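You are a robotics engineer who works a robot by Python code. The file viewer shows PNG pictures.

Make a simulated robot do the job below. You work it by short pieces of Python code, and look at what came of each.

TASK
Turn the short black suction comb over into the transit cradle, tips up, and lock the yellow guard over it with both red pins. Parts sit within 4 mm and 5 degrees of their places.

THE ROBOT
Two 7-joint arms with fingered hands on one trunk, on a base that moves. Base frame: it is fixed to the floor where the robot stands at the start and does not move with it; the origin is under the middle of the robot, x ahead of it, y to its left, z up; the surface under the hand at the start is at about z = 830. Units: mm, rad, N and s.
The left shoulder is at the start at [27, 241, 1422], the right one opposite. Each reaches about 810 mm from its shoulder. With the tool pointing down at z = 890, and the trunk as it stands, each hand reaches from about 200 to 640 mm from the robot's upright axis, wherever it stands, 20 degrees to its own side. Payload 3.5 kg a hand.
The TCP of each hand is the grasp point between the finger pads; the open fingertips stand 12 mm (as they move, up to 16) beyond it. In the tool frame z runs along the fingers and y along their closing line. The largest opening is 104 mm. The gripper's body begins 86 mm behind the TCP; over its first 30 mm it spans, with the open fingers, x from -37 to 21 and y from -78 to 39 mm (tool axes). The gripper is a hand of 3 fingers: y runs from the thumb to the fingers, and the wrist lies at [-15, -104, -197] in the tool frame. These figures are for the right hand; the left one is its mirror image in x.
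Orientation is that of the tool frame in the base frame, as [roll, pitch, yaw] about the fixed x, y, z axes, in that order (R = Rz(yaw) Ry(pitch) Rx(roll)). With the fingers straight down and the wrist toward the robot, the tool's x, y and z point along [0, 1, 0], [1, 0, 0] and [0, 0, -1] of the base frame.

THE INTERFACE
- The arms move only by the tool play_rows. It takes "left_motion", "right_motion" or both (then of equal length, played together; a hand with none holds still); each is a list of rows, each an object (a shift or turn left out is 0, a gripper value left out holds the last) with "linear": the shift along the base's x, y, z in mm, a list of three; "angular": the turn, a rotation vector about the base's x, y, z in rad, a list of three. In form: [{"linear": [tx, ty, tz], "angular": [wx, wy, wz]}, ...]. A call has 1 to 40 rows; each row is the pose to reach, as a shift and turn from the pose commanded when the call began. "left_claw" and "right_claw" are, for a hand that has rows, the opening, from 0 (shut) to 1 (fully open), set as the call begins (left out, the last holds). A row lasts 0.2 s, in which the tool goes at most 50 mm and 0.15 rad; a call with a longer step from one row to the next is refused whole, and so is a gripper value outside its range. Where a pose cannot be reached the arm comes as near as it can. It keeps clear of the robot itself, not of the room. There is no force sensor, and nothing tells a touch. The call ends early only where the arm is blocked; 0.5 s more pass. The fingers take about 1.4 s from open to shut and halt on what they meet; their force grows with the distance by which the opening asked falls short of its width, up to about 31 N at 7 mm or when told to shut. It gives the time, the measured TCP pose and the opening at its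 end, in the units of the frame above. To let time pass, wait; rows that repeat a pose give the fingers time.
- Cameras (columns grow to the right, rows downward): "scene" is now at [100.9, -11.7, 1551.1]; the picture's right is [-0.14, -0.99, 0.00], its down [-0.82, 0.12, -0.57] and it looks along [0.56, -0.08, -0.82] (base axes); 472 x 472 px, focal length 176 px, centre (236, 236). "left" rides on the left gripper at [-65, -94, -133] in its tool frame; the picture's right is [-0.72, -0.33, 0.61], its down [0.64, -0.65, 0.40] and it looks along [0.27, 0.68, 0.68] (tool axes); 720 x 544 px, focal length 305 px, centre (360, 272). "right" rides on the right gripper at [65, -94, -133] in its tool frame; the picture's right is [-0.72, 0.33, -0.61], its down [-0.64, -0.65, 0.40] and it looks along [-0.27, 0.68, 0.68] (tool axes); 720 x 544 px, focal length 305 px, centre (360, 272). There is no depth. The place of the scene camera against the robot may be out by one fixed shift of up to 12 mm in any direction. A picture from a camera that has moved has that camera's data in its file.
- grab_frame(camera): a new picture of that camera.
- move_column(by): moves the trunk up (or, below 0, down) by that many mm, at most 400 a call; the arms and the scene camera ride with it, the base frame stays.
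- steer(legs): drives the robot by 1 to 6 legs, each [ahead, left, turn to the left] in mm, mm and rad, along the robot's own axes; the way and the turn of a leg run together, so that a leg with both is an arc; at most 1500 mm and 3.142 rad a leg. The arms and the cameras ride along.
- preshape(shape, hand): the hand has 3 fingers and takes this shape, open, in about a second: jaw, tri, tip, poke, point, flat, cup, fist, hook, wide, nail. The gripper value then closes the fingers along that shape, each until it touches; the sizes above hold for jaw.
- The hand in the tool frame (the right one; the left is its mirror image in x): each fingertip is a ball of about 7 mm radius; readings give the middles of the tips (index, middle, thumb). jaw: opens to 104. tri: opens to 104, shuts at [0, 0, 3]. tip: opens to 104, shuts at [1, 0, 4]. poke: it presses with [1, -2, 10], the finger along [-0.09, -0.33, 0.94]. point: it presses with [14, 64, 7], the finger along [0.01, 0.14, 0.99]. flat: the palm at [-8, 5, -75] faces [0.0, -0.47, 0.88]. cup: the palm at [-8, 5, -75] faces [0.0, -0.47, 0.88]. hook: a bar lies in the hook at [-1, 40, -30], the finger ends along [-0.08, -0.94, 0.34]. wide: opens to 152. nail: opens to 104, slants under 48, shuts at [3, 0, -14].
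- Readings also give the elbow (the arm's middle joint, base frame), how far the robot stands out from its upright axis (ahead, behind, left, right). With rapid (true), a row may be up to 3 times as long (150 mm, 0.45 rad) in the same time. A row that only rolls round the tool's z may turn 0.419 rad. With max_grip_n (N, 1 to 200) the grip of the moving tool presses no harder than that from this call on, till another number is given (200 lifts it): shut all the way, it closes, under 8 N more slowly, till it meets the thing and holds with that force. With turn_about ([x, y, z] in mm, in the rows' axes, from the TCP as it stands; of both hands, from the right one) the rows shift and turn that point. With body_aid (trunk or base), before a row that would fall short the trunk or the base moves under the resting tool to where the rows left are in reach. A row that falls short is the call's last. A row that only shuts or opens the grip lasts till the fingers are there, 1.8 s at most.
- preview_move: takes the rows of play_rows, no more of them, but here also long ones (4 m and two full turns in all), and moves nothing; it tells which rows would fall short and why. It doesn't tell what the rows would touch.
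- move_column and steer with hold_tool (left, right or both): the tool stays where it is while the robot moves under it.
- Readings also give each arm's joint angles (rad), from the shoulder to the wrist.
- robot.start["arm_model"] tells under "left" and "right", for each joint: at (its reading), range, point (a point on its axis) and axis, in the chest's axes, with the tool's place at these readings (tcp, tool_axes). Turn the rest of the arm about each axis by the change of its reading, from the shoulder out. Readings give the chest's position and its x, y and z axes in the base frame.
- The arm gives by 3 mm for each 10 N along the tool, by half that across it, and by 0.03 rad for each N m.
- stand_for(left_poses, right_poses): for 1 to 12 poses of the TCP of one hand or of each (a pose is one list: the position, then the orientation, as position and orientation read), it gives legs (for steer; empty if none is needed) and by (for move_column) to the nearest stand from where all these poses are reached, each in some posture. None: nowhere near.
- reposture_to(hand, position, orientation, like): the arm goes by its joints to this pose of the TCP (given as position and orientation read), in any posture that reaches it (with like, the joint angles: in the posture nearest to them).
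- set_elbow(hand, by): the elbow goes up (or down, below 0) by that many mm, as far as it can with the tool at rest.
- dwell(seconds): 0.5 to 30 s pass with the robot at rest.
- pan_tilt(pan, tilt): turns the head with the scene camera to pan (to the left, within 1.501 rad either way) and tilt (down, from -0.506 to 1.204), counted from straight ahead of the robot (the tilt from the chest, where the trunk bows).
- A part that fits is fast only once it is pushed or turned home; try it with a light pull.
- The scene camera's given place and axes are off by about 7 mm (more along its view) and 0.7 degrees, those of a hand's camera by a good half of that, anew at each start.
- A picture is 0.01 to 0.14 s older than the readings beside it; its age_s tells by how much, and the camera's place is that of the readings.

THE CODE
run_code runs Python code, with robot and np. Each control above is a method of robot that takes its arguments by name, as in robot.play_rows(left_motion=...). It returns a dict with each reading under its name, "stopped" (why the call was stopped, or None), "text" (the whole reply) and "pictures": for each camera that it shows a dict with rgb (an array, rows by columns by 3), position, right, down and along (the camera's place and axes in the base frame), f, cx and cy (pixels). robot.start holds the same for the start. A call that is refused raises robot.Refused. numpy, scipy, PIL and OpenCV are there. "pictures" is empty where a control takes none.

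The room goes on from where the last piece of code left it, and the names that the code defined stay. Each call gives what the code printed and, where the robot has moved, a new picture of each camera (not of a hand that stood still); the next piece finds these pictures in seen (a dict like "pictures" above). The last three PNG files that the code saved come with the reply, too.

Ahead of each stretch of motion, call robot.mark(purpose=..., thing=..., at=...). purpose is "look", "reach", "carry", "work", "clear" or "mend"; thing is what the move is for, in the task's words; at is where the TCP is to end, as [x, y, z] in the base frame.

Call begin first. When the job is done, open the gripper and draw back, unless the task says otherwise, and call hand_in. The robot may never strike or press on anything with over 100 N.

Request:
begin()

```text
The code runs in /workdir/runs/start0.
clock: 0.0
left_position: [466.9, 215.5, 1186.0]
left_orientation: [-3.141, 0.001, 1.571]
left_grip_width: 103.9
left_shape: jaw
left_fingertips: [[-6.4, 57.5, 3.5], [10.8, 59.4, 3.5], [0.3, -59.6, 2.0]]
left_joint angles: [0.534, 0.335, -0.269, 2.105, 0.297, -1.869, 0.414]
left_elbow: [190.1, 331.5, 1187.7]
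right_position: [397.0, -101.0, 1176.5]
right_orientation: [3.141, 0.0, 1.571]
right_grip_width: 103.3
right_shape: jaw
right_fingertips: [[6.2, 58.4, 2.6], [-10.6, 59.4, 4.2], [0.0, -59.4, 1.6]]
right_joint angles: [0.346, -0.113, -0.433, 2.269, -0.255, -2.007, 0.276]
right_elbow: [147.6, -194.1, 1149.3]
trunk travel left (down, up): [-517.0, 237.0]
robot x, y, heading: [-3.0, 1.2, -0.0]
stands out: [543.0, 240.0, 397.0, 299.0]
chest position: [7.0, -0.2, 1423.8]
chest axes: [[0.9998, 0.0, -0.0185], [0.0, 1.0, 0.0], [0.0185, 0.0, 0.9998]]
head pan, tilt: [-0.141, 0.967]
at 0 s; pictures: scene, right, left
```

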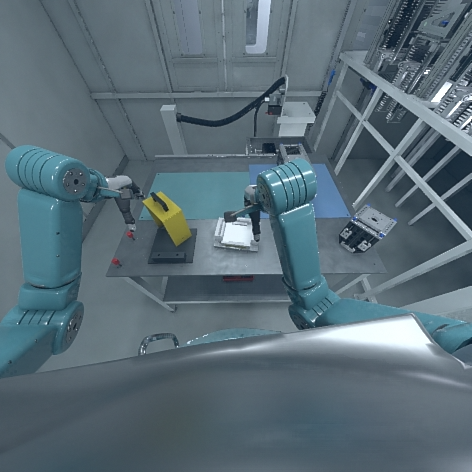

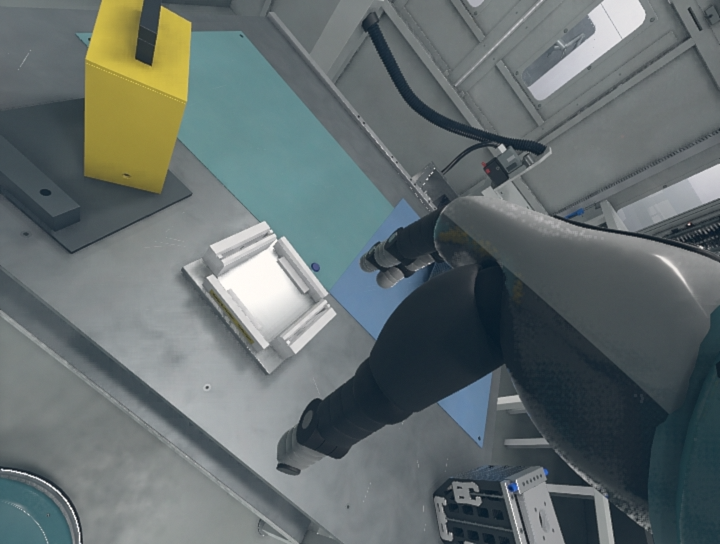

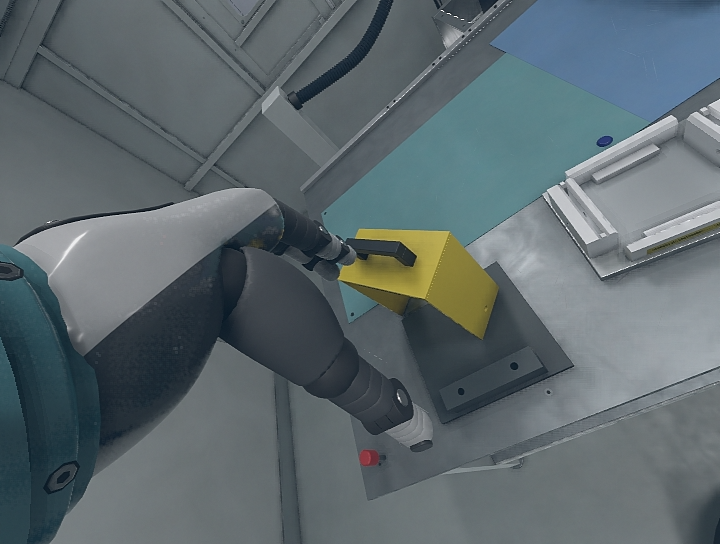

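```python
from PIL import Image
import cv2, json
P=robot.start['pictures']
for k,v in P.items():
    print(k, {a:(np.round(b,3) if a!='rgb' else b.shape) for a,b in v.items()})
def up(p,box,s,name):
    im=Image.fromarray(p['rgb']).crop(box)
    im=im.resize((int(im.width*s),int(im.height*s)),Image.BICUBIC)
    im.save(name)
up(P['scene'],(90,130,410,310),4.5,'a.png')
up(P['scene'],(230,60,410,280),5,'b.png')
up(P['right'],(140,180,380,400),5,'c.png')
print(robot.start.keys())
print(robot.start['arm_model'])
```

```text
scene {'position': array([ 100.9,  -11.7, 1551.1]), 'right': array([-0.14, -0.99,  0.  ]), 'down': array([-0.815,  0.115, -0.568]), 'along': array([ 0.562, -0.08 , -0.823]), 'f': np.float64(176.0), 'cx': np.float64(236.0), 'cy': np.float64(236.0), 'age_s': np.float64(0.117), 'rgb': (472, 472, 3)}
right {'position': array([ 304.4,  -35.8, 1308.9]), 'right': array([ 0.326, -0.718,  0.615]), 'down': array([-0.653, -0.641, -0.403]), 'along': array([ 0.684, -0.27 , -0.678]), 'f': np.float64(305.1), 'cx': np.float64(360.0), 'cy': np.float64(272.0), 'age_s': np.float64(0.131), 'rgb': (544, 720, 3)}
left {'position': array([ 372.4,  149.3, 1320.3]), 'right': array([-0.326, -0.72 , -0.612]), 'down': array([-0.653,  0.64 , -0.406]), 'along': array([ 0.684,  0.268, -0.678]), 'f': np.float64(305.1), 'cx': np.float64(360.0), 'cy': np.float64(272.0), 'age_s': np.float64(0.118), 'rgb': (544, 720, 3)}
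dict_keys(['stopped', 'text', 'clock', 'left_position', 'left_orientation', 'left_grip_width', 'left_shape', 'left_fingertips', 'left_joint angles', 'left_elbow', 'right_position', 'right_orientation', 'right_grip_width', 'right_shape', 'right_fingertips', 'right_joint angles', 'right_elbow', 'trunk travel left (down, up)', 'robot x, y, heading', 'stands out', 'chest position', 'chest axes', 'head pan, tilt', 'pictures', 'arm_model'])
{'left': {'at': [0.5339, 0.33493, -0.26948, 2.10487, 0.29688, -1.86925, 0.41312], 'range': [[-1.15192, 2.96706], [-0.40143, 2.56563], [-2.56563, 2.56563], [0.03491, 2.51327], [-2.86234, 2.86234], [-2.00713, 2.00713], [-3.00197, 3.00197]], 'point': [[20.0, 173.5, 0.0], [20.0, 240.5, 0.0], [63.5, 270.3, -73.6], [190.1, 332.4, -233.3], [260.0, 302.7, -178.6], [356.1, 230.1, -32.6], [390.0, 230.1, -75.9]], 'axis': [[0.0, -1.0, 0.0], [0.8609, 0.0, 0.5088], [-0.4805, -0.3287, 0.813], [-0.0679, -0.9104, -0.4082], [-0.5079, 0.3837, -0.7712], [-0.3161, -0.9159, -0.2475], [-0.6165, 0.0, 0.7874]], 'slides': [False, False, False, False, False, False, False], 'tcp': [464.2, 215.0, -227.9], 'tool_axes': [[0.0, 1.0, 0.0], [0.9998, 0.0, 0.0185], [0.0185, 0.0, -0.9998]]}, 'right': {'at': [0.34505, -0.11275, -0.43354, 2.26823, -0.25552, -2.00695, 0.27663], 'range': [[-1.15192, 2.96706], [-0.40143, 2.56563], [-2.56563, 2.56563], [0.03491, 2.51327], [-2.86234, 2.86234], [-2.00713, 2.00713], [-3.00197, 3.00197]], 'point': [[20.0, -173.5, 0.0], [20.0, -240.5, 0.0], [50.4, -230.3, -84.6], [145.5, -194.6, -271.9], [206.3, -162.3, -208.5], [287.0, -115.5, -43.8], [320.9, -115.5, -87.1]], 'axis': [[0.0, -1.0, 0.0], [-0.941, 0.0, -0.3383], [0.3361, 0.1125, -0.9351], [0.4299, -0.9017, 0.046], [0.4264, 0.2477, 0.87], [0.2148, -0.962, 0.1686], [0.6162, -0.0004, -0.7876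]], 'slides': [False, False, False, False, False, False, False], 'tcp': [395.0, -100.4, -239.1], 'tool_axes': [[0.0002, 1.0, -0.0003], [0.9998, -0.0002, 0.0182], [0.0182, -0.0003, -0.9998]]}}
at 0 s; pictures: a.png, b.png, c.png
```

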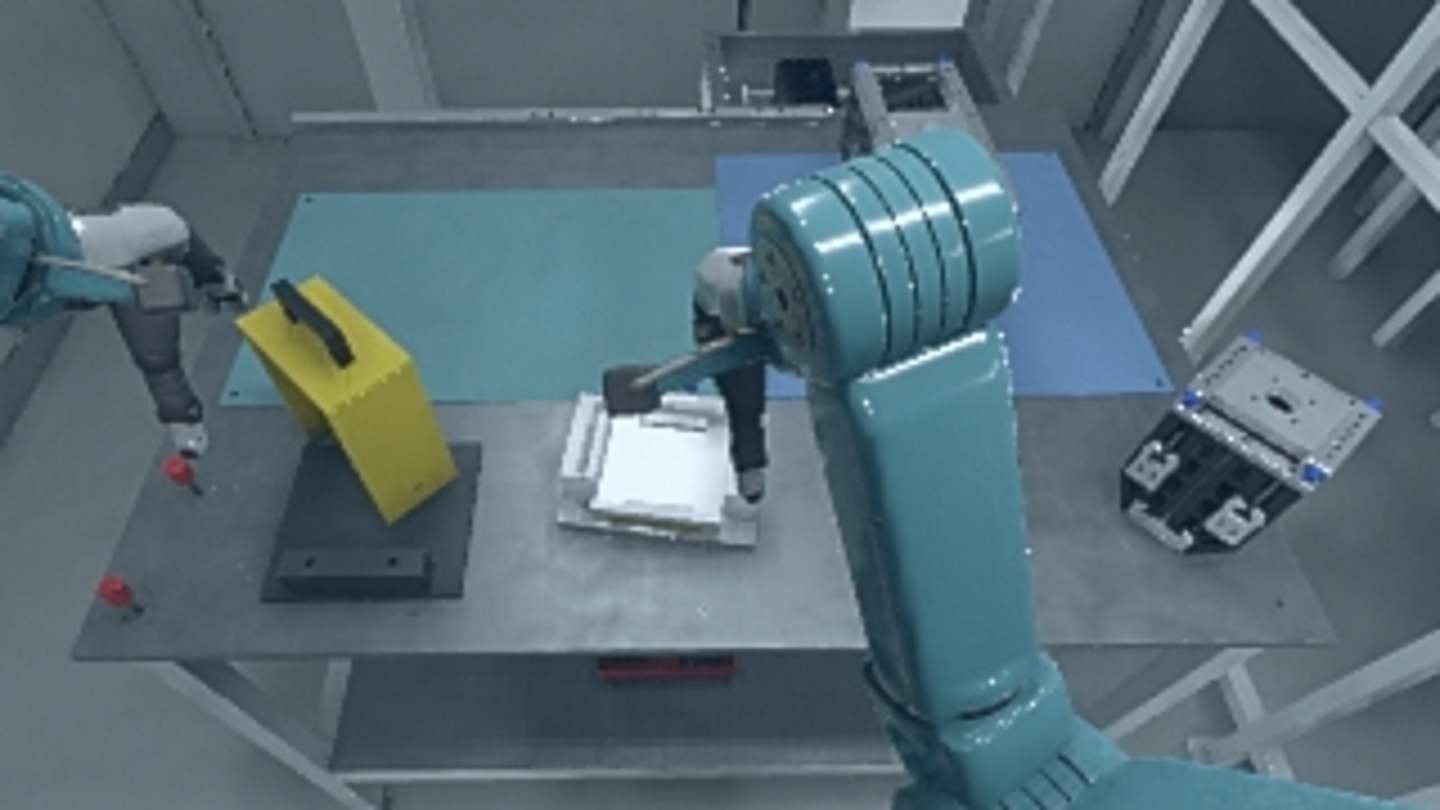

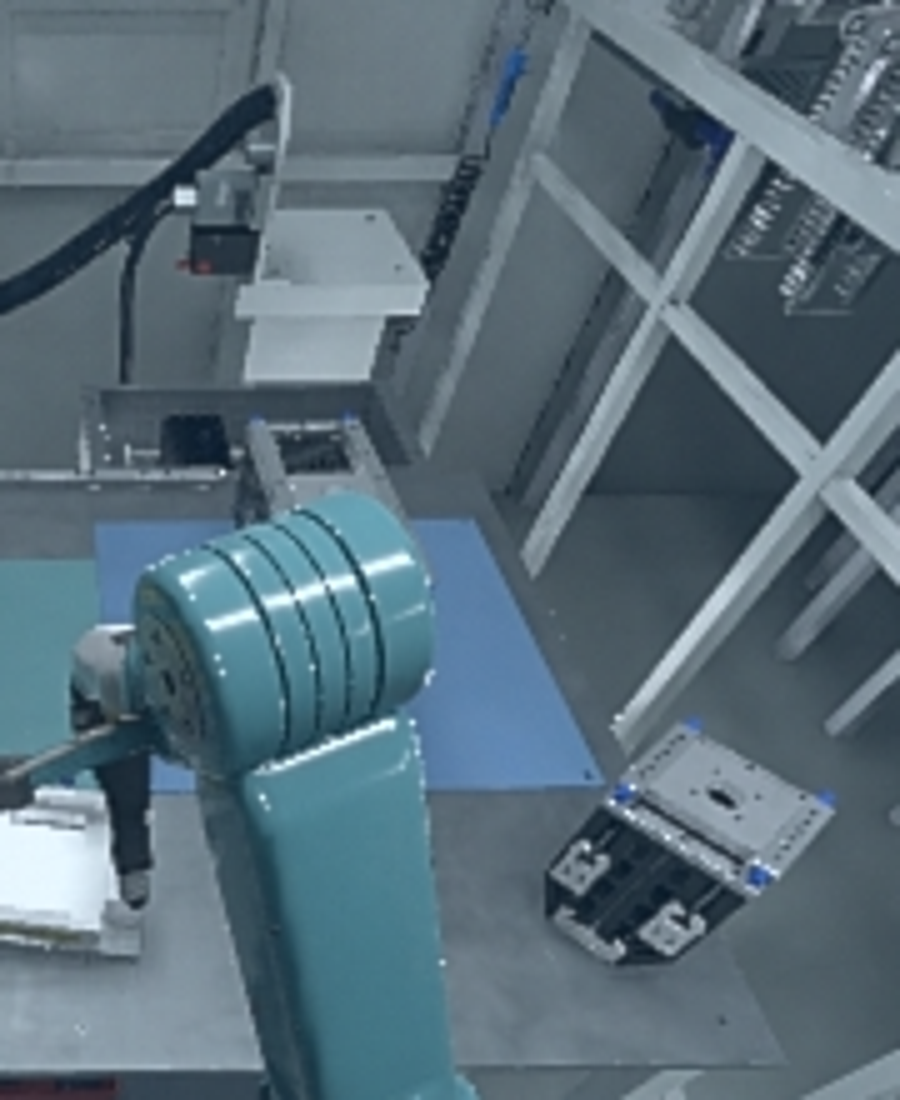

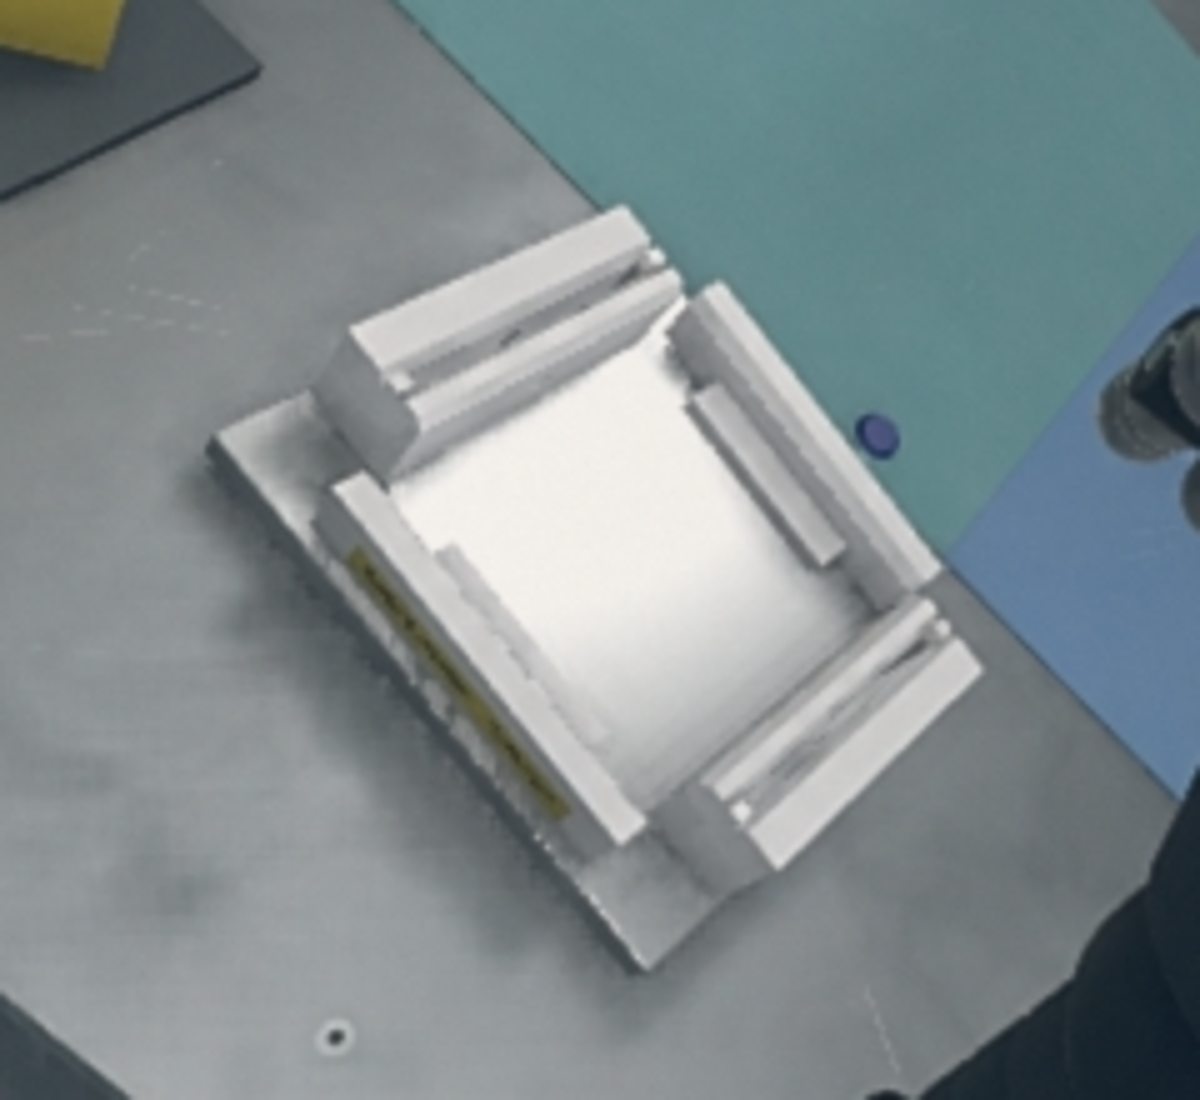

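```python
up(P['right'],(400,420,620,544),6,'a.png')
up(P['left'],(320,200,600,500),4,'b.png')
up(P['right'],(0,0,220,270),4.5,'c.png')
```

```text
at 0 s; pictures: a.png, b.png, c.png
```

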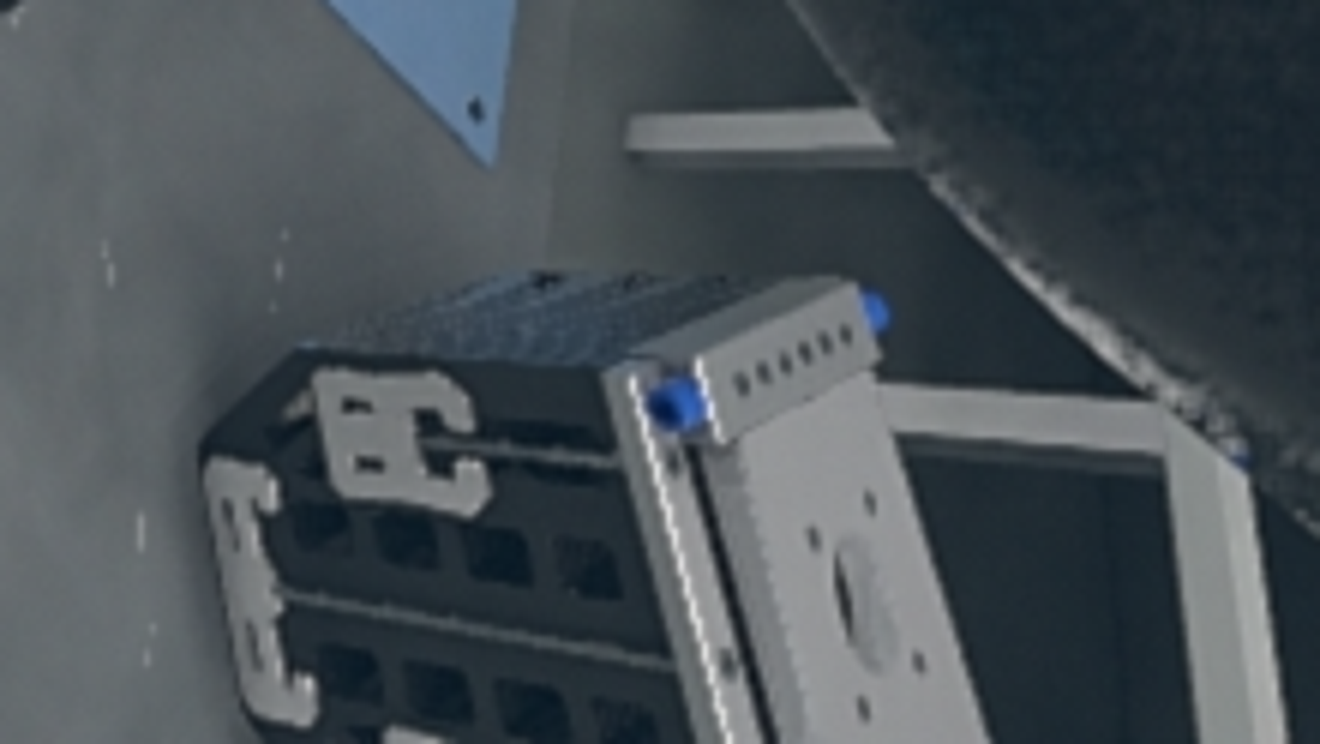

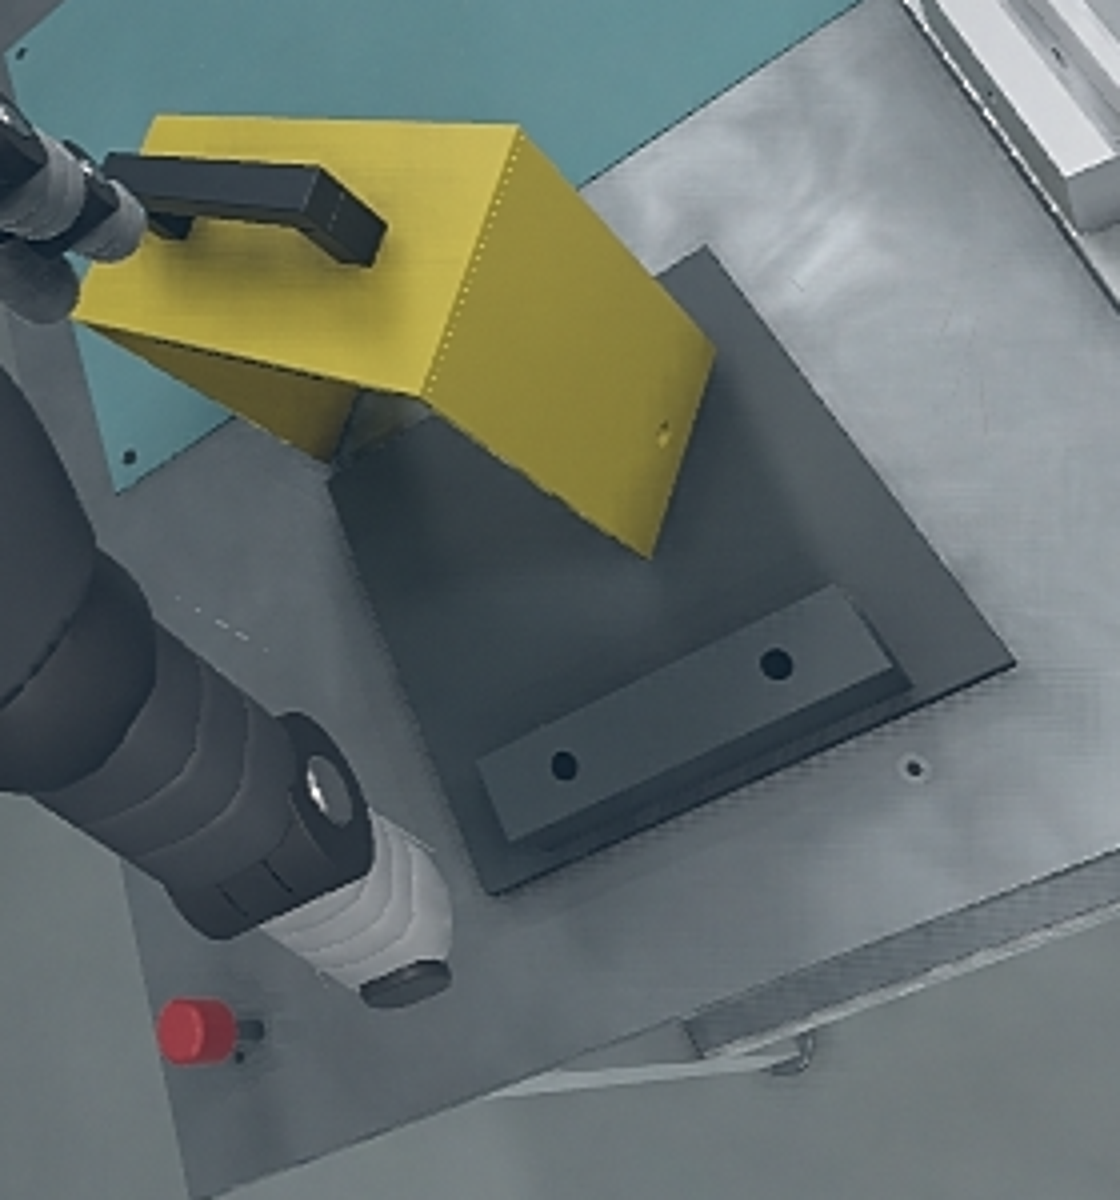

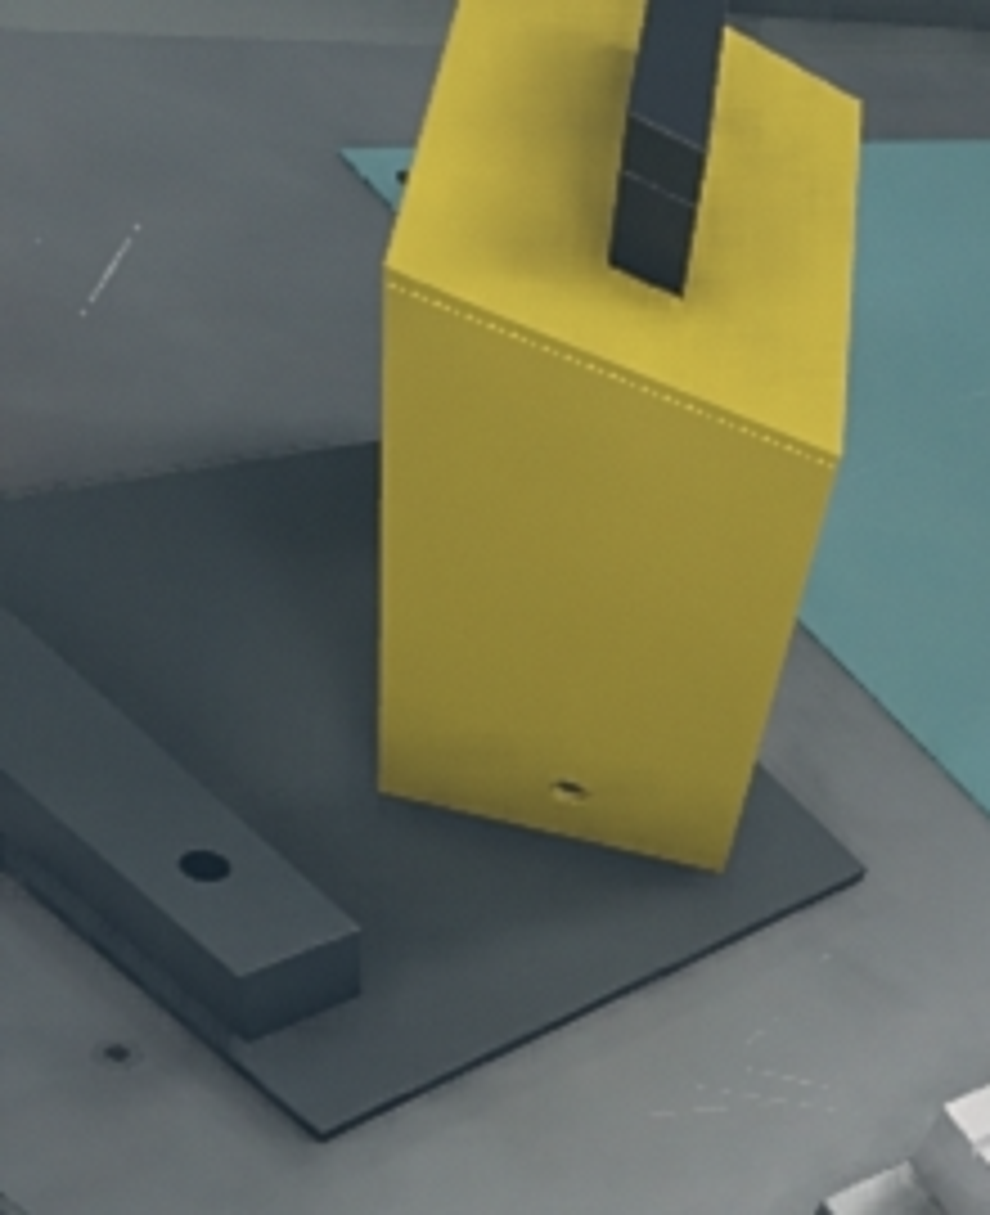

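```python
up(P['left'],(520,80,720,300),5.5,'a.png')
up(P['scene'],(325,190,410,265),13,'b.png')
up(P['right'],(380,120,600,260),6,'c.png')
```

```text
at 0 s; pictures: a.png, b.png, c.png
```

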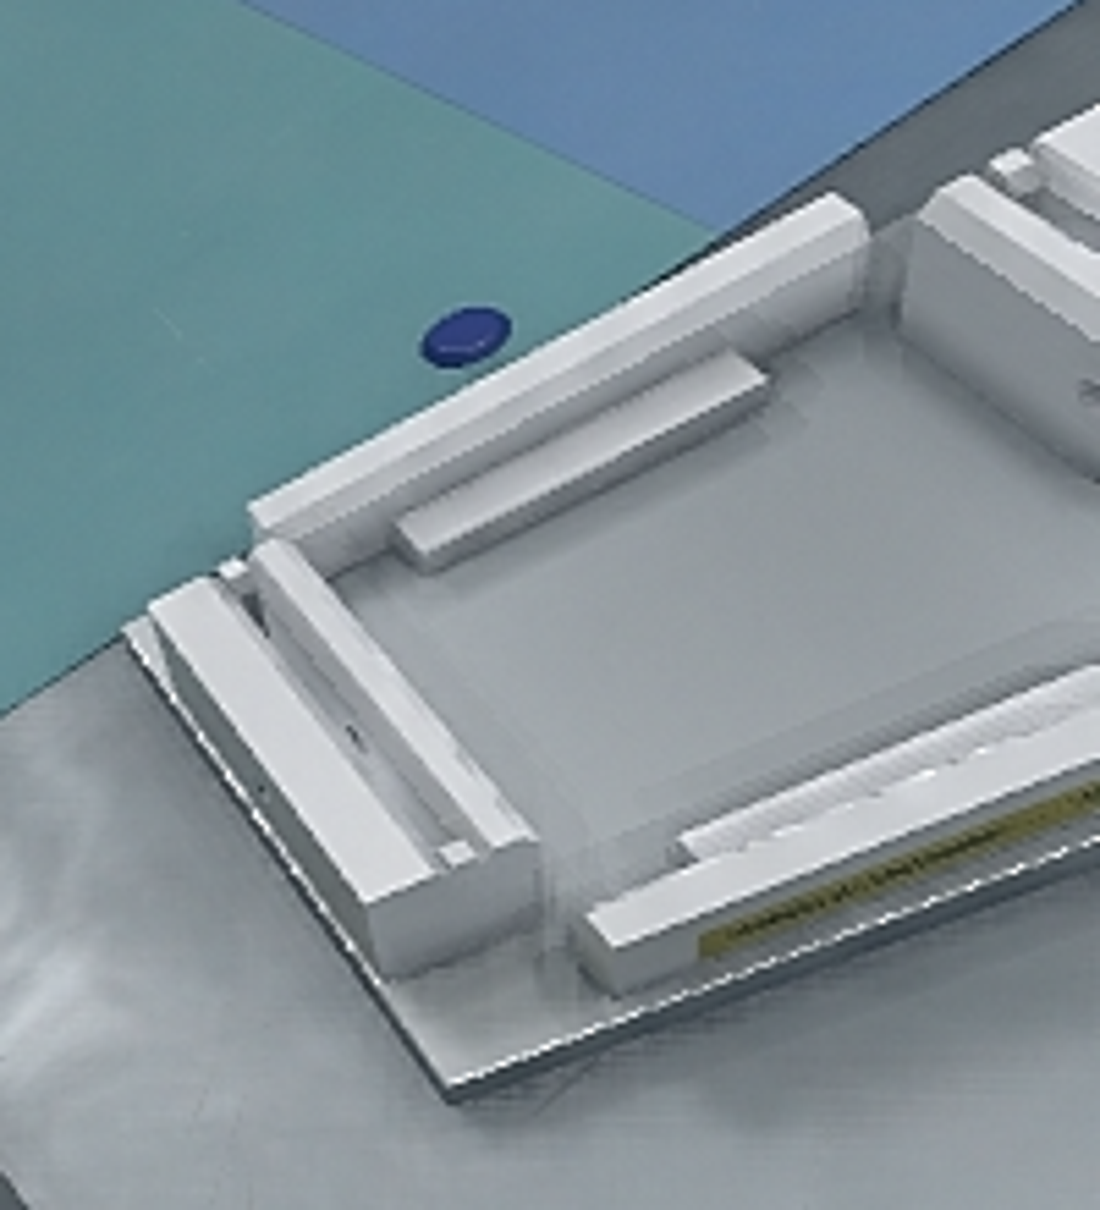

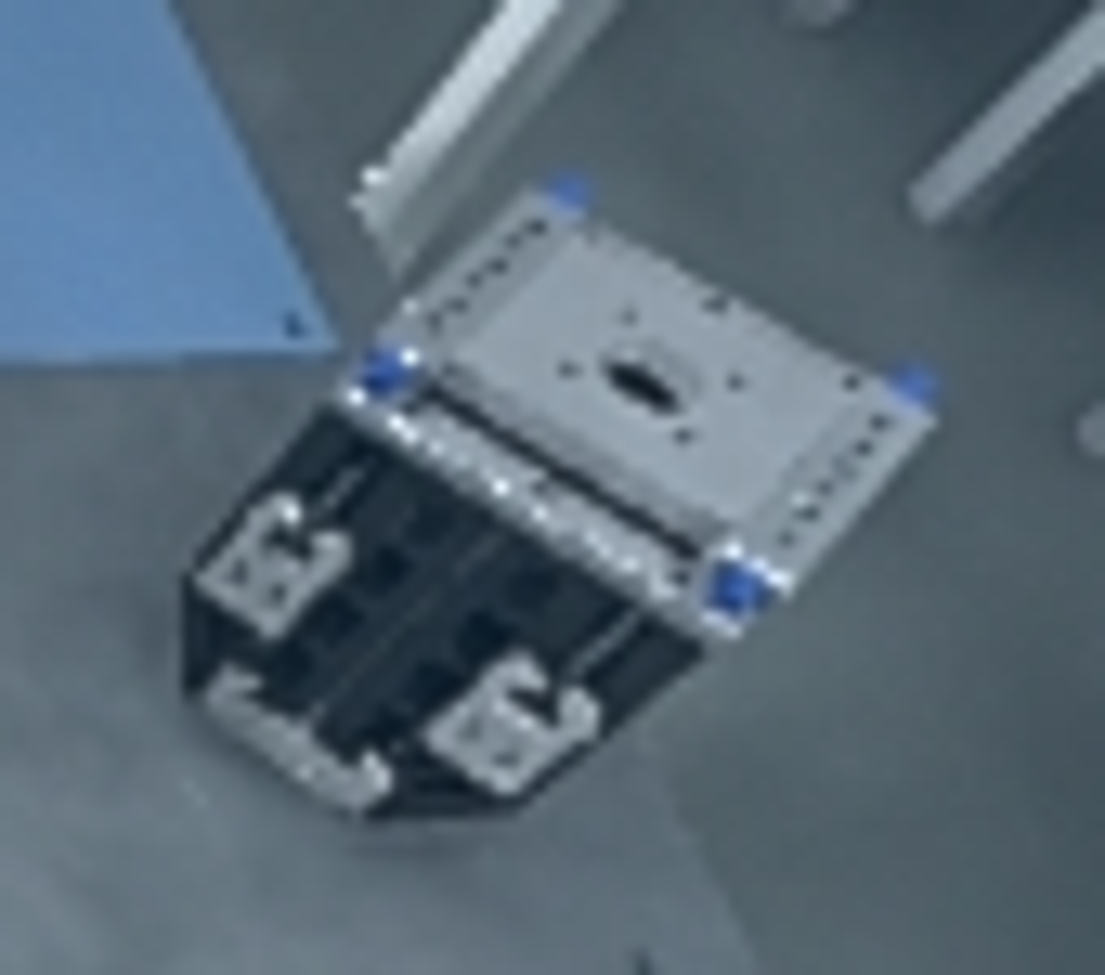

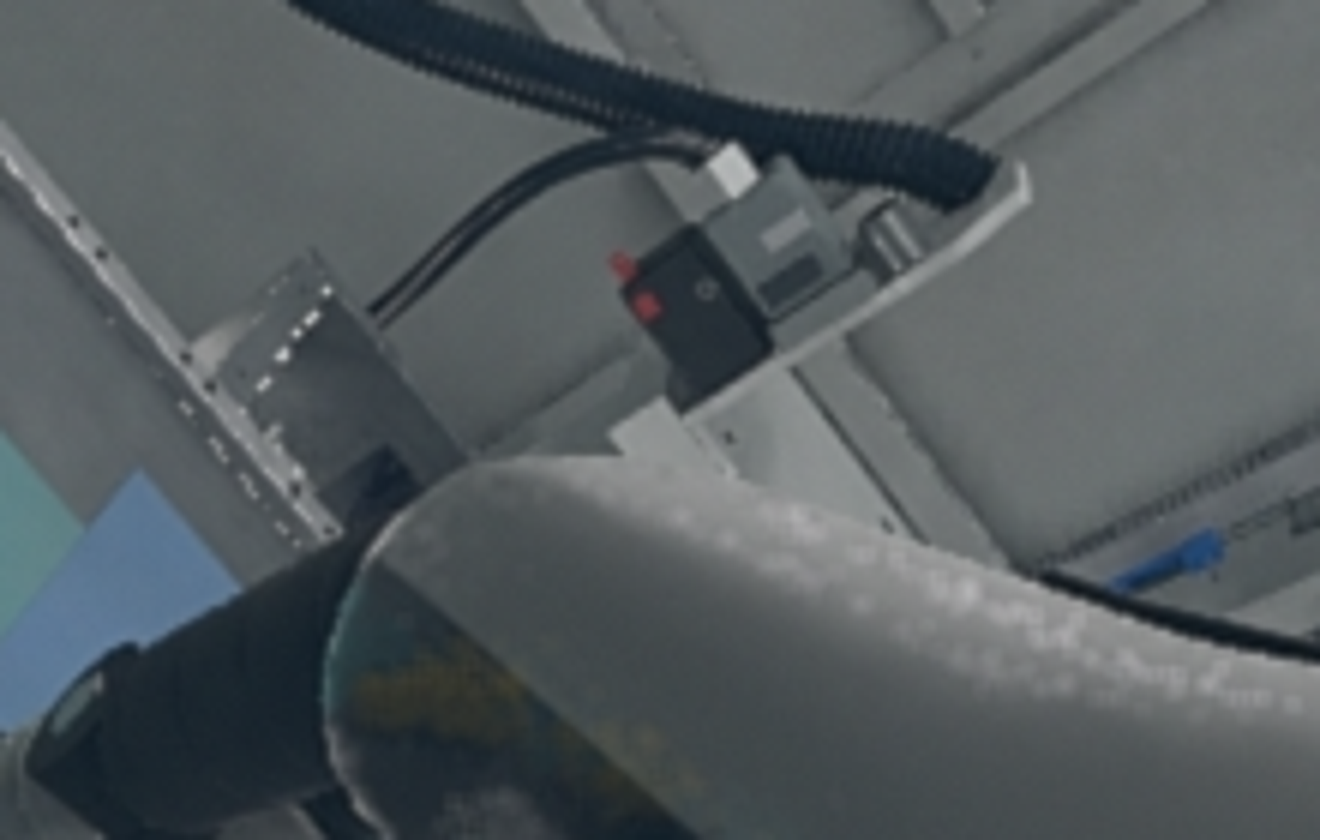

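```python
from scipy.spatial.transform import Rotation as Rot
from PIL import ImageDraw
np.set_printoptions(precision=1,suppress=True)
def ray(p,uv):
    d=np.array(p['along'])+np.array(p['right'])*(uv[0]-p['cx'])/p['f']+np.array(p['down'])*(uv[1]-p['cy'])/p['f']
    return np.array(p['position'],float),d/np.linalg.norm(d)
def onz(p,uv,z):
    o,d=ray(p,uv); return o+d*(z-o[2])/d[2]
def proj(p,X):
    X=np.asarray(X,float)-np.array(p['position'])
    a=X@np.array(p['along'])
    return np.stack([p['cx']+p['f']*(X@np.array(p['right']))/a,p['cy']+p['f']*(X@np.array(p['down']))/a],-1)
def tri(*obs):
    A=np.zeros((3,3));b=np.zeros(3)
    for p,uv in obs:
        o,d=ray(p,uv);M=np.eye(3)-np.outer(d,d);A+=M;b+=M@o
    X=np.linalg.solve(A,b)
    return X,[round(float(np.linalg.norm(proj(p,X)-np.array(uv))),1) for p,uv in obs]
def z(box,s,uv): return (box[0]+uv[0]/s,box[1]+uv[1]/s)
S,R0,L0=P['scene'],P['right'],P['left']
rc=lambda *uv:z((140,180),5,uv)
lc=lambda *uv:z((520,80),5.5,uv)
sc=lambda *uv:z((90,130),4.5,uv)
pts={'plate front-left':((R0,rc(215,438)),(L0,lc(450,1085))),
'left wall outer front top':((R0,rc(350,328)),(L0,lc(370,903))),
'left wall outer back top':((R0,rc(623,205)),(L0,lc(148,606))),
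'front wall outer left top':((R0,rc(333,488)),(L0,lc(615,947))),
'back wall outer left top':((R0,rc(720,281)),(L0,lc(248,503))),
'back wall outer right top':((R0,rc(942,567)),(L0,lc(835,192))),
'blue disc':((R0,rc(877,435)),(L0,lc(466,335))),
'pad front left':((R0,rc(692,400)),(L0,lc(424,555))),
'pad front right':((R0,rc(822,563)),(L0,lc(769,379))),
'slot stop front':((R0,rc(398,380)),(L0,lc(457,851))),
'slot stop back':((R0,rc(652,255)),(L0,lc(232,567))),
'slot stop back R':((R0,rc(940,627)),(L0,lc(1012,160))),
}
for k,v in pts.items(): print(k,*tri(*v))
rg=lambda *uv:z((0,0),4.5,uv)
lg=lambda *uv:z((320,200),4,uv)
pts={'guard top near-left':((R0,rg(386,264)),(L0,lg(422,396)),(S,sc(330,416))),
'guard top near-right':((R0,rg(842,455)),(L0,lg(520,125)),(S,sc(408,352))),
'guard top far-right':((R0,rg(862,100)),(L0,lg(157,115)),(S,sc(318,276))),
'guard bot near-left':((R0,rg(379,791)),(L0,lg(651,559)),(S,sc(390,523))),
'guard bot near-right':((R0,rg(724,872)),(L0,lg(716,349)),(S,sc(458,475))),
'guard hole':((R0,rg(568,792)),(L0,lg(664,433))),
'tray corner':((R0,rg(324,1133)),(L0,lg(1017,661)),(S,sc(464,597))),
'tray corner2':((R0,rg(864,872)),(L0,lg(706,244)),(S,sc(481,443))),
'block hole':((R0,rg(204,866)),(L0,lg(776,664)),(S,sc(393,562))),
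'table hole':((R0,rg(117,1053)),(L0,lg(913,768))),
'handle foot l':((R0,rg(610,264)),(L0,lg(371,267))),
'handle foot r':((R0,rg(683,297)),(L0,lg(388,226))),
'handle top l':((R0,rg(631,113)),(L0,lg(299,206))),
'handle top r':((R0,rg(706,150)),(L0,lg(319,166))),
'pin near':((S,sc(113,588)),(L0,lg(183,1031))),
}
for k,v in pts.items(): print(k,*tri(*v), tri(*v[:2])[0])
rk=lambda *uv:z((400,420),6,uv)
sk=lambda *uv:z((325,190),13,uv)
pts={'blue1':((R0,rk(678,402)),(S,sk(385,372))),
'blue2':((R0,rk(872,312)),(S,sk(567,192))),
'hole':((R0,rk(865,603)),(S,sk(652,378))),
'tip corner':((R0,rk(198,445)),(S,sk(185,690))),
'shoulder':((R0,rk(298,346)),(S,sk(183,573))),
'root':((R0,rk(600,370)),(S,sk(333,403))),
'mat corner':((R0,rk(492,168)),(S,sk(340,350))),
}
for k,v in pts.items(): print(k,*tri(*v))
```

```text
plate front-left [535.3  33.  847.5] [3.4, 3.7]
left wall outer front top [562.7  24.  894.8] [2.8, 3.1]
left wall outer back top [665.9  -4.8 894.1] [2.1, 2.4]
front wall outer left top [529.4  -2.6 877.5] [3.3, 3.8]
back wall outer left top [681.4 -45.7 879.5] [2.2, 2.6]
back wall outer right top [ 648.4 -172.9  875.1] [1.7, 2.3]
blue disc [ 710.7 -133.3  835.9] [1.7, 2.2]
pad front left [649.7 -65.9 856.1] [2.1, 2.5]
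pad front right [ 628.8 -138.   857.6] [1.9, 2.6]
slot stop front [560.1   4.6 894.3] [3.3, 3.8]
slot stop back [657.4 -23.  895.1] [2.5, 3.0]
slot stop back R [ 616.7 -178.7  890.2] [2.2, 3.2]
guard top near-left [ 559.3  206.4 1028.7] [5.4, 3.9, 0.9] [ 560.3  208.6 1028. ]
guard top near-right [ 615.  139. 1030.] [5.5, 0.9, 1.4] [ 614.   139.2 1027. ]
guard top far-right [ 739.5  233.6 1025.3] [3.1, 1.3, 0.6] [ 738.6  234.6 1024.9]
guard bot near-left [556.6 203.4 852.6] [5.3, 2.8, 0.8] [558.  206.4 846.8]
guard bot near-right [612.9 135.2 846.1] [3.7, 2.1, 0.6] [613.1 136.5 844.2]
guard hole [585.7 171.8 867.6] [3.7, 3.2] [585.7 171.8 867.6]
tray corner [467.8 131.8 843.2] [5.9, 3.7, 0.9] [467.7 134.  842. ]
tray corner2 [652.7 110.  845.5] [4.1, 2.3, 0.6] [652.6 111.3 843.6]
block hole [493.5 188.8 882.3] [6.3, 3.7, 0.5] [494.1 190.7 878.7]
table hole [458.2 180.5 834.4] [5.5, 4.3] [458.2 180.5 834.4]
handle foot l [ 608.9  199.7 1027. ] [3.6, 3.1] [ 608.9  199.7 1027. ]
handle foot r [ 617.8  188.1 1026.7] [3.1, 2.8] [ 617.8  188.1 1026.7]
handle top l [ 610.3  200.2 1065.8] [4.5, 3.9] [ 610.3  200.2 1065.8]
handle top r [ 617.9  188.8 1066. ] [3.6, 3.3] [ 617.9  188.8 1066. ]
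pin near [502.  444.6 886.6] [0.6, 1.4] [502.  444.6 886.6]
blue1 [ 493.  -557.   996.5] [2.2, 0.8]
blue2 [ 556.7 -656.8  997.7] [1.9, 0.8]
hole [ 476.4 -634.2 1001. ] [1.9, 0.7]
tip corner [ 471.6 -558.5  839.7] [2.7, 1.1]
shoulder [ 498.7 -552.1  878.2] [2.4, 1.0]
root [ 497.8 -553.7  976.3] [2.0, 0.8]
mat corner [ 624.6 -708.8  829.8] [1.9, 0.8]
at 0 s; pictures: none, as the robot has not moved
```

```python
def ortho(p,zz,x0,x1,y0,y1,res,name=None,grid=50):
    xs=np.arange(x1,x0,-res);ys=np.arange(y1,y0,-res)
    X,Y=np.meshgrid(xs,ys,indexing='ij')
    Q=np.stack([X,Y,np.full_like(X,zz,dtype=float)],-1)
    uv=proj(p,Q).astype(np.float32)
    im=cv2.remap(p['rgb'],uv[...,0]-0.5,uv[...,1]-0.5,cv2.INTER_CUBIC)
    a=(Q-np.array(p['position']))@np.array(p['along']); im[a<=0]=0
    im=Image.fromarray(im);d=ImageDraw.Draw(im)
    if grid:
        for x in np.arange(np.ceil(x0/grid)*grid,x1,grid):
            d.line([(0,(x1-x)/res),(8,(x1-x)/res)],fill='red');d.text((10,(x1-x)/res-5),str(int(x)),fill='red')
            for y in np.arange(np.ceil(y0/grid)*grid,y1,grid):
                u,v=(y1-y)/res,(x1-x)/res; d.line([(u-2,v),(u+2,v)],fill='red');d.line([(u,v-2),(u,v+2)],fill='red')
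        for y in np.arange(np.ceil(y0/grid)*grid,y1,grid):
            d.text(((y1-y)/res-10,2),str(int(y)),fill='red')
    if name: im.save(name)
    return im
ortho(S,832,250,1250,-900,650,1.1,'a.png',100)
ortho(S,1000,350,650,-800,-450,0.35,'b.png',50)
print(robot.start['text'])
print([m for m in dir(robot) if not m.startswith('_')])
```

```text
clock: 0.0
left_position: [466.9, 215.5, 1186.0]
left_orientation: [-3.141, 0.001, 1.571]
left_grip_width: 103.9
left_shape: jaw
left_fingertips: [[-6.4, 57.5, 3.5], [10.8, 59.4, 3.5], [0.3, -59.6, 2.0]]
left_joint angles: [0.534, 0.335, -0.269, 2.105, 0.297, -1.869, 0.414]
left_elbow: [190.1, 331.5, 1187.7]
right_position: [397.0, -101.0, 1176.5]
right_orientation: [3.141, 0.0, 1.571]
right_grip_width: 103.3
right_shape: jaw
right_fingertips: [[6.2, 58.4, 2.6], [-10.6, 59.4, 4.2], [0.0, -59.4, 1.6]]
right_joint angles: [0.346, -0.113, -0.433, 2.269, -0.255, -2.007, 0.276]
right_elbow: [147.6, -194.1, 1149.3]
trunk travel left (down, up): [-517.0, 237.0]
robot x, y, heading: [-3.0, 1.2, -0.0]
stands out: [543.0, 240.0, 397.0, 299.0]
chest position: [7.0, -0.2, 1423.8]
chest axes: [[0.9998, 0.0, -0.0185], [0.0, 1.0, 0.0], [0.0185, 0.0, 0.9998]]
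head pan, tilt: [-0.141, 0.967]
['Refused', 'start']
at 0 s; pictures: a.png, b.png
```

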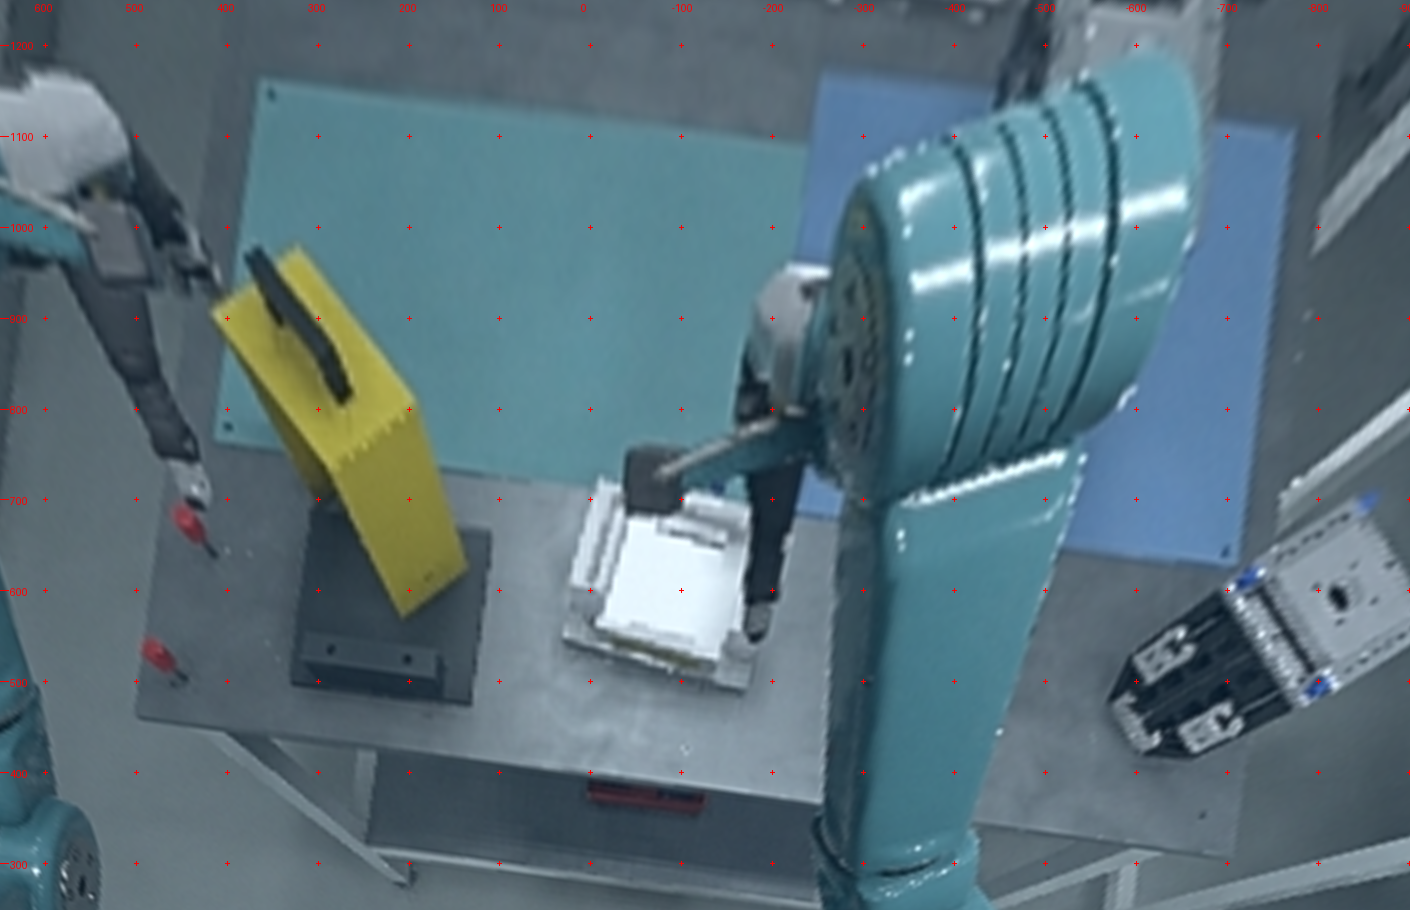

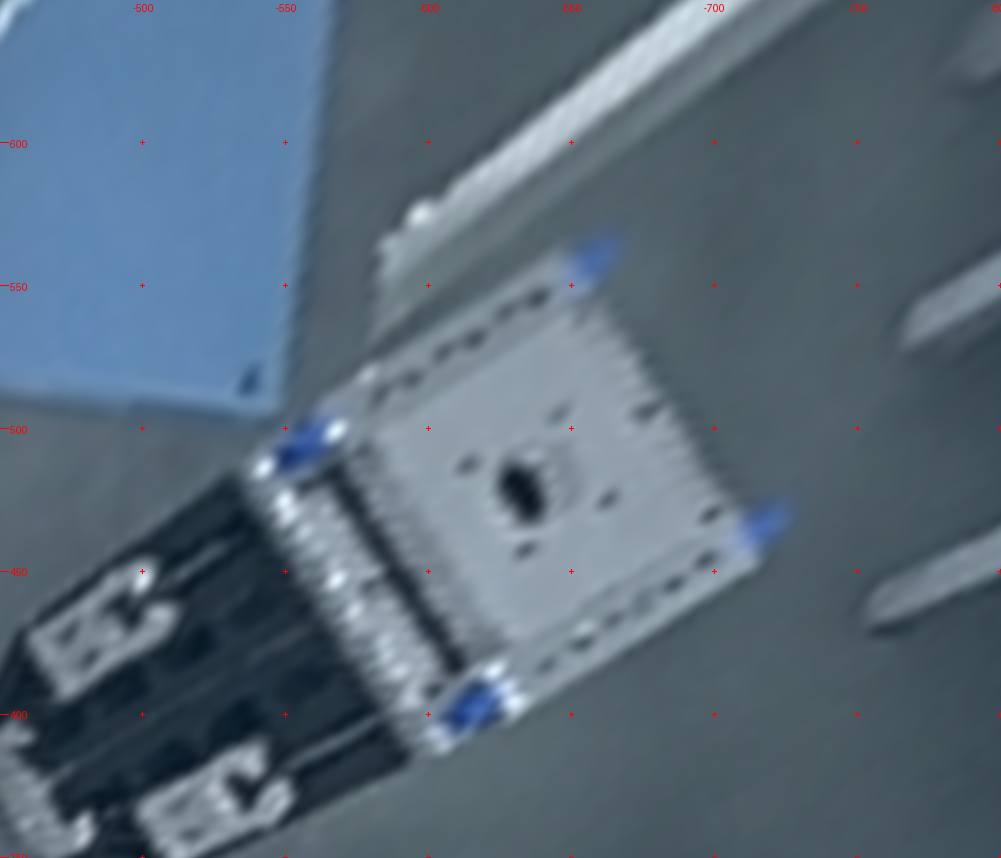

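```python
def Rm(o): return Rot.from_euler('xyz',o).as_matrix()
def crop(p,box,s):
    im=Image.fromarray(p['rgb']).crop(box)
    return im.resize((int(im.width*s),int(im.height*s)),Image.BICUBIC)
st=robot.start
ims=[]
for h,box in (('right',(250,220,450,490)),('left',(280,220,480,490))):
    p=P[h];R=Rm(st[h+'_orientation']);t=np.array(st[h+'_position'])
    im=crop(p,box,4);d=ImageDraw.Draw(im)
    for f in st[h+'_fingertips']:
        X=t+R@np.array(f);uv=proj(p,X);r=7*p['f']/np.linalg.norm(X-p['position'])*4
        u,v=(uv[0]-box[0])*4,(uv[1]-box[1])*4
        d.ellipse([u-r,v-r,u+r,v+r],outline='red')
    ims.append(im)
    print(h,R.T@(np.array(p['position'])-t),np.round(R.T@np.array(p['along']),4).tolist(),np.round(R.T@np.array(p['right']),4).tolist())
W=Image.new('RGB',(1600,1080));W.paste(ims[0],(0,0));W.paste(ims[1],(800,0));W.save('a.png')
AM=st['arm_model']
def fk(h,q,full=False):
    m=AM[h];R=np.eye(3);t=np.zeros(3);pts=[];axs=[]
    for i in range(7):
        p=np.array(m['point'][i]);a=np.array(m['axis'][i]);a=a/np.linalg.norm(a)
        pts.append(R@p+t);axs.append(R@a)
        Ri=Rot.from_rotvec(a*(q[i]-m['at'][i])).as_matrix()
        t=t+R@(p-Ri@p);R=R@Ri
    T=R@np.array(m['tcp'])+t;Rt=R@np.array(m['tool_axes']).T
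    return (T,Rt,np.array(pts),np.array(axs)) if full else (T,Rt)
for h in ('left','right'):
    T,Rt=fk(h,st[h+'_joint angles']);C=np.array(st['chest axes']).T
    print(h,C@T+st['chest position'],st[h+'_position'])
    print(fk(h,np.zeros(7),True))
print(onz(S,(353,205),0),onz(S,(336,175),0),onz(S,(386,190),0),onz(S,(396,207),0))
```

```text
right [  65.2  -92.5 -132.5] [-0.2703, 0.6831, 0.6784] [-0.7185, 0.3259, -0.6145]
left [ -66.3  -94.6 -134.2] [0.268, 0.6847, 0.6778] [-0.7198, -0.3253, 0.6132]
left [ 467.   214.9 1187.5] [466.9, 215.5, 1186.0]
(array([ -15.2,  225.4, -800.4]), array([[-0. ,  0.8, -0.6],
       [ 1. ,  0. , -0. ],
       [-0. , -0.6, -0.8]]), array([[  20. ,  173.5,    0. ],
       [  20. ,  240.5,    0. ],
       [  20. ,  240.5,  -90.5],
       [  48.8,  240.5, -301.6],
       [  20. ,  240.5, -390.7],
       [  20.1,  240.5, -580. ],
       [  20.1,  240.5, -635. ]]), array([[ 0., -1.,  0.],
       [ 1.,  0., -0.],
       [ 0., -0.,  1.],
       [ 0., -1., -0.],
       [ 0.,  0.,  1.],
       [ 0., -1.,  0.],
       [ 0.,  0.,  1.]]))
right [ 397.7 -100.6 1178. ] [397.0, -101.0, 1176.5]
(array([ -15.2, -225.4, -800.3]), array([[-0. ,  0.8, -0.6],
       [ 1. ,  0. ,  0. ],
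       [ 0. , -0.6, -0.8]]), array([[  20. , -173.5,    0. ],
       [  20. , -240.5,    0. ],
       [  20. , -240.5,  -90.5],
       [  48.8, -240.6, -301.6],
       [  20.1, -240.5, -390.7],
       [  20.1, -240.6, -580. ],
       [  20.1, -240.5, -635. ]]), array([[ 0., -1.,  0.],
       [-1.,  0., -0.],
       [-0., -0., -1.],
       [ 0., -1., -0.],
       [ 0.,  0., -1.],
       [ 0., -1., -0.],
       [-0.,  0., -1.]]))
[ 1414.2 -1637.2     0. ] [ 1994.5 -1700.1     0. ] [ 1607.7 -2202.9     0. ] [ 1310.2 -2134.2     0. ]
at 0 s; pictures: a.png
```

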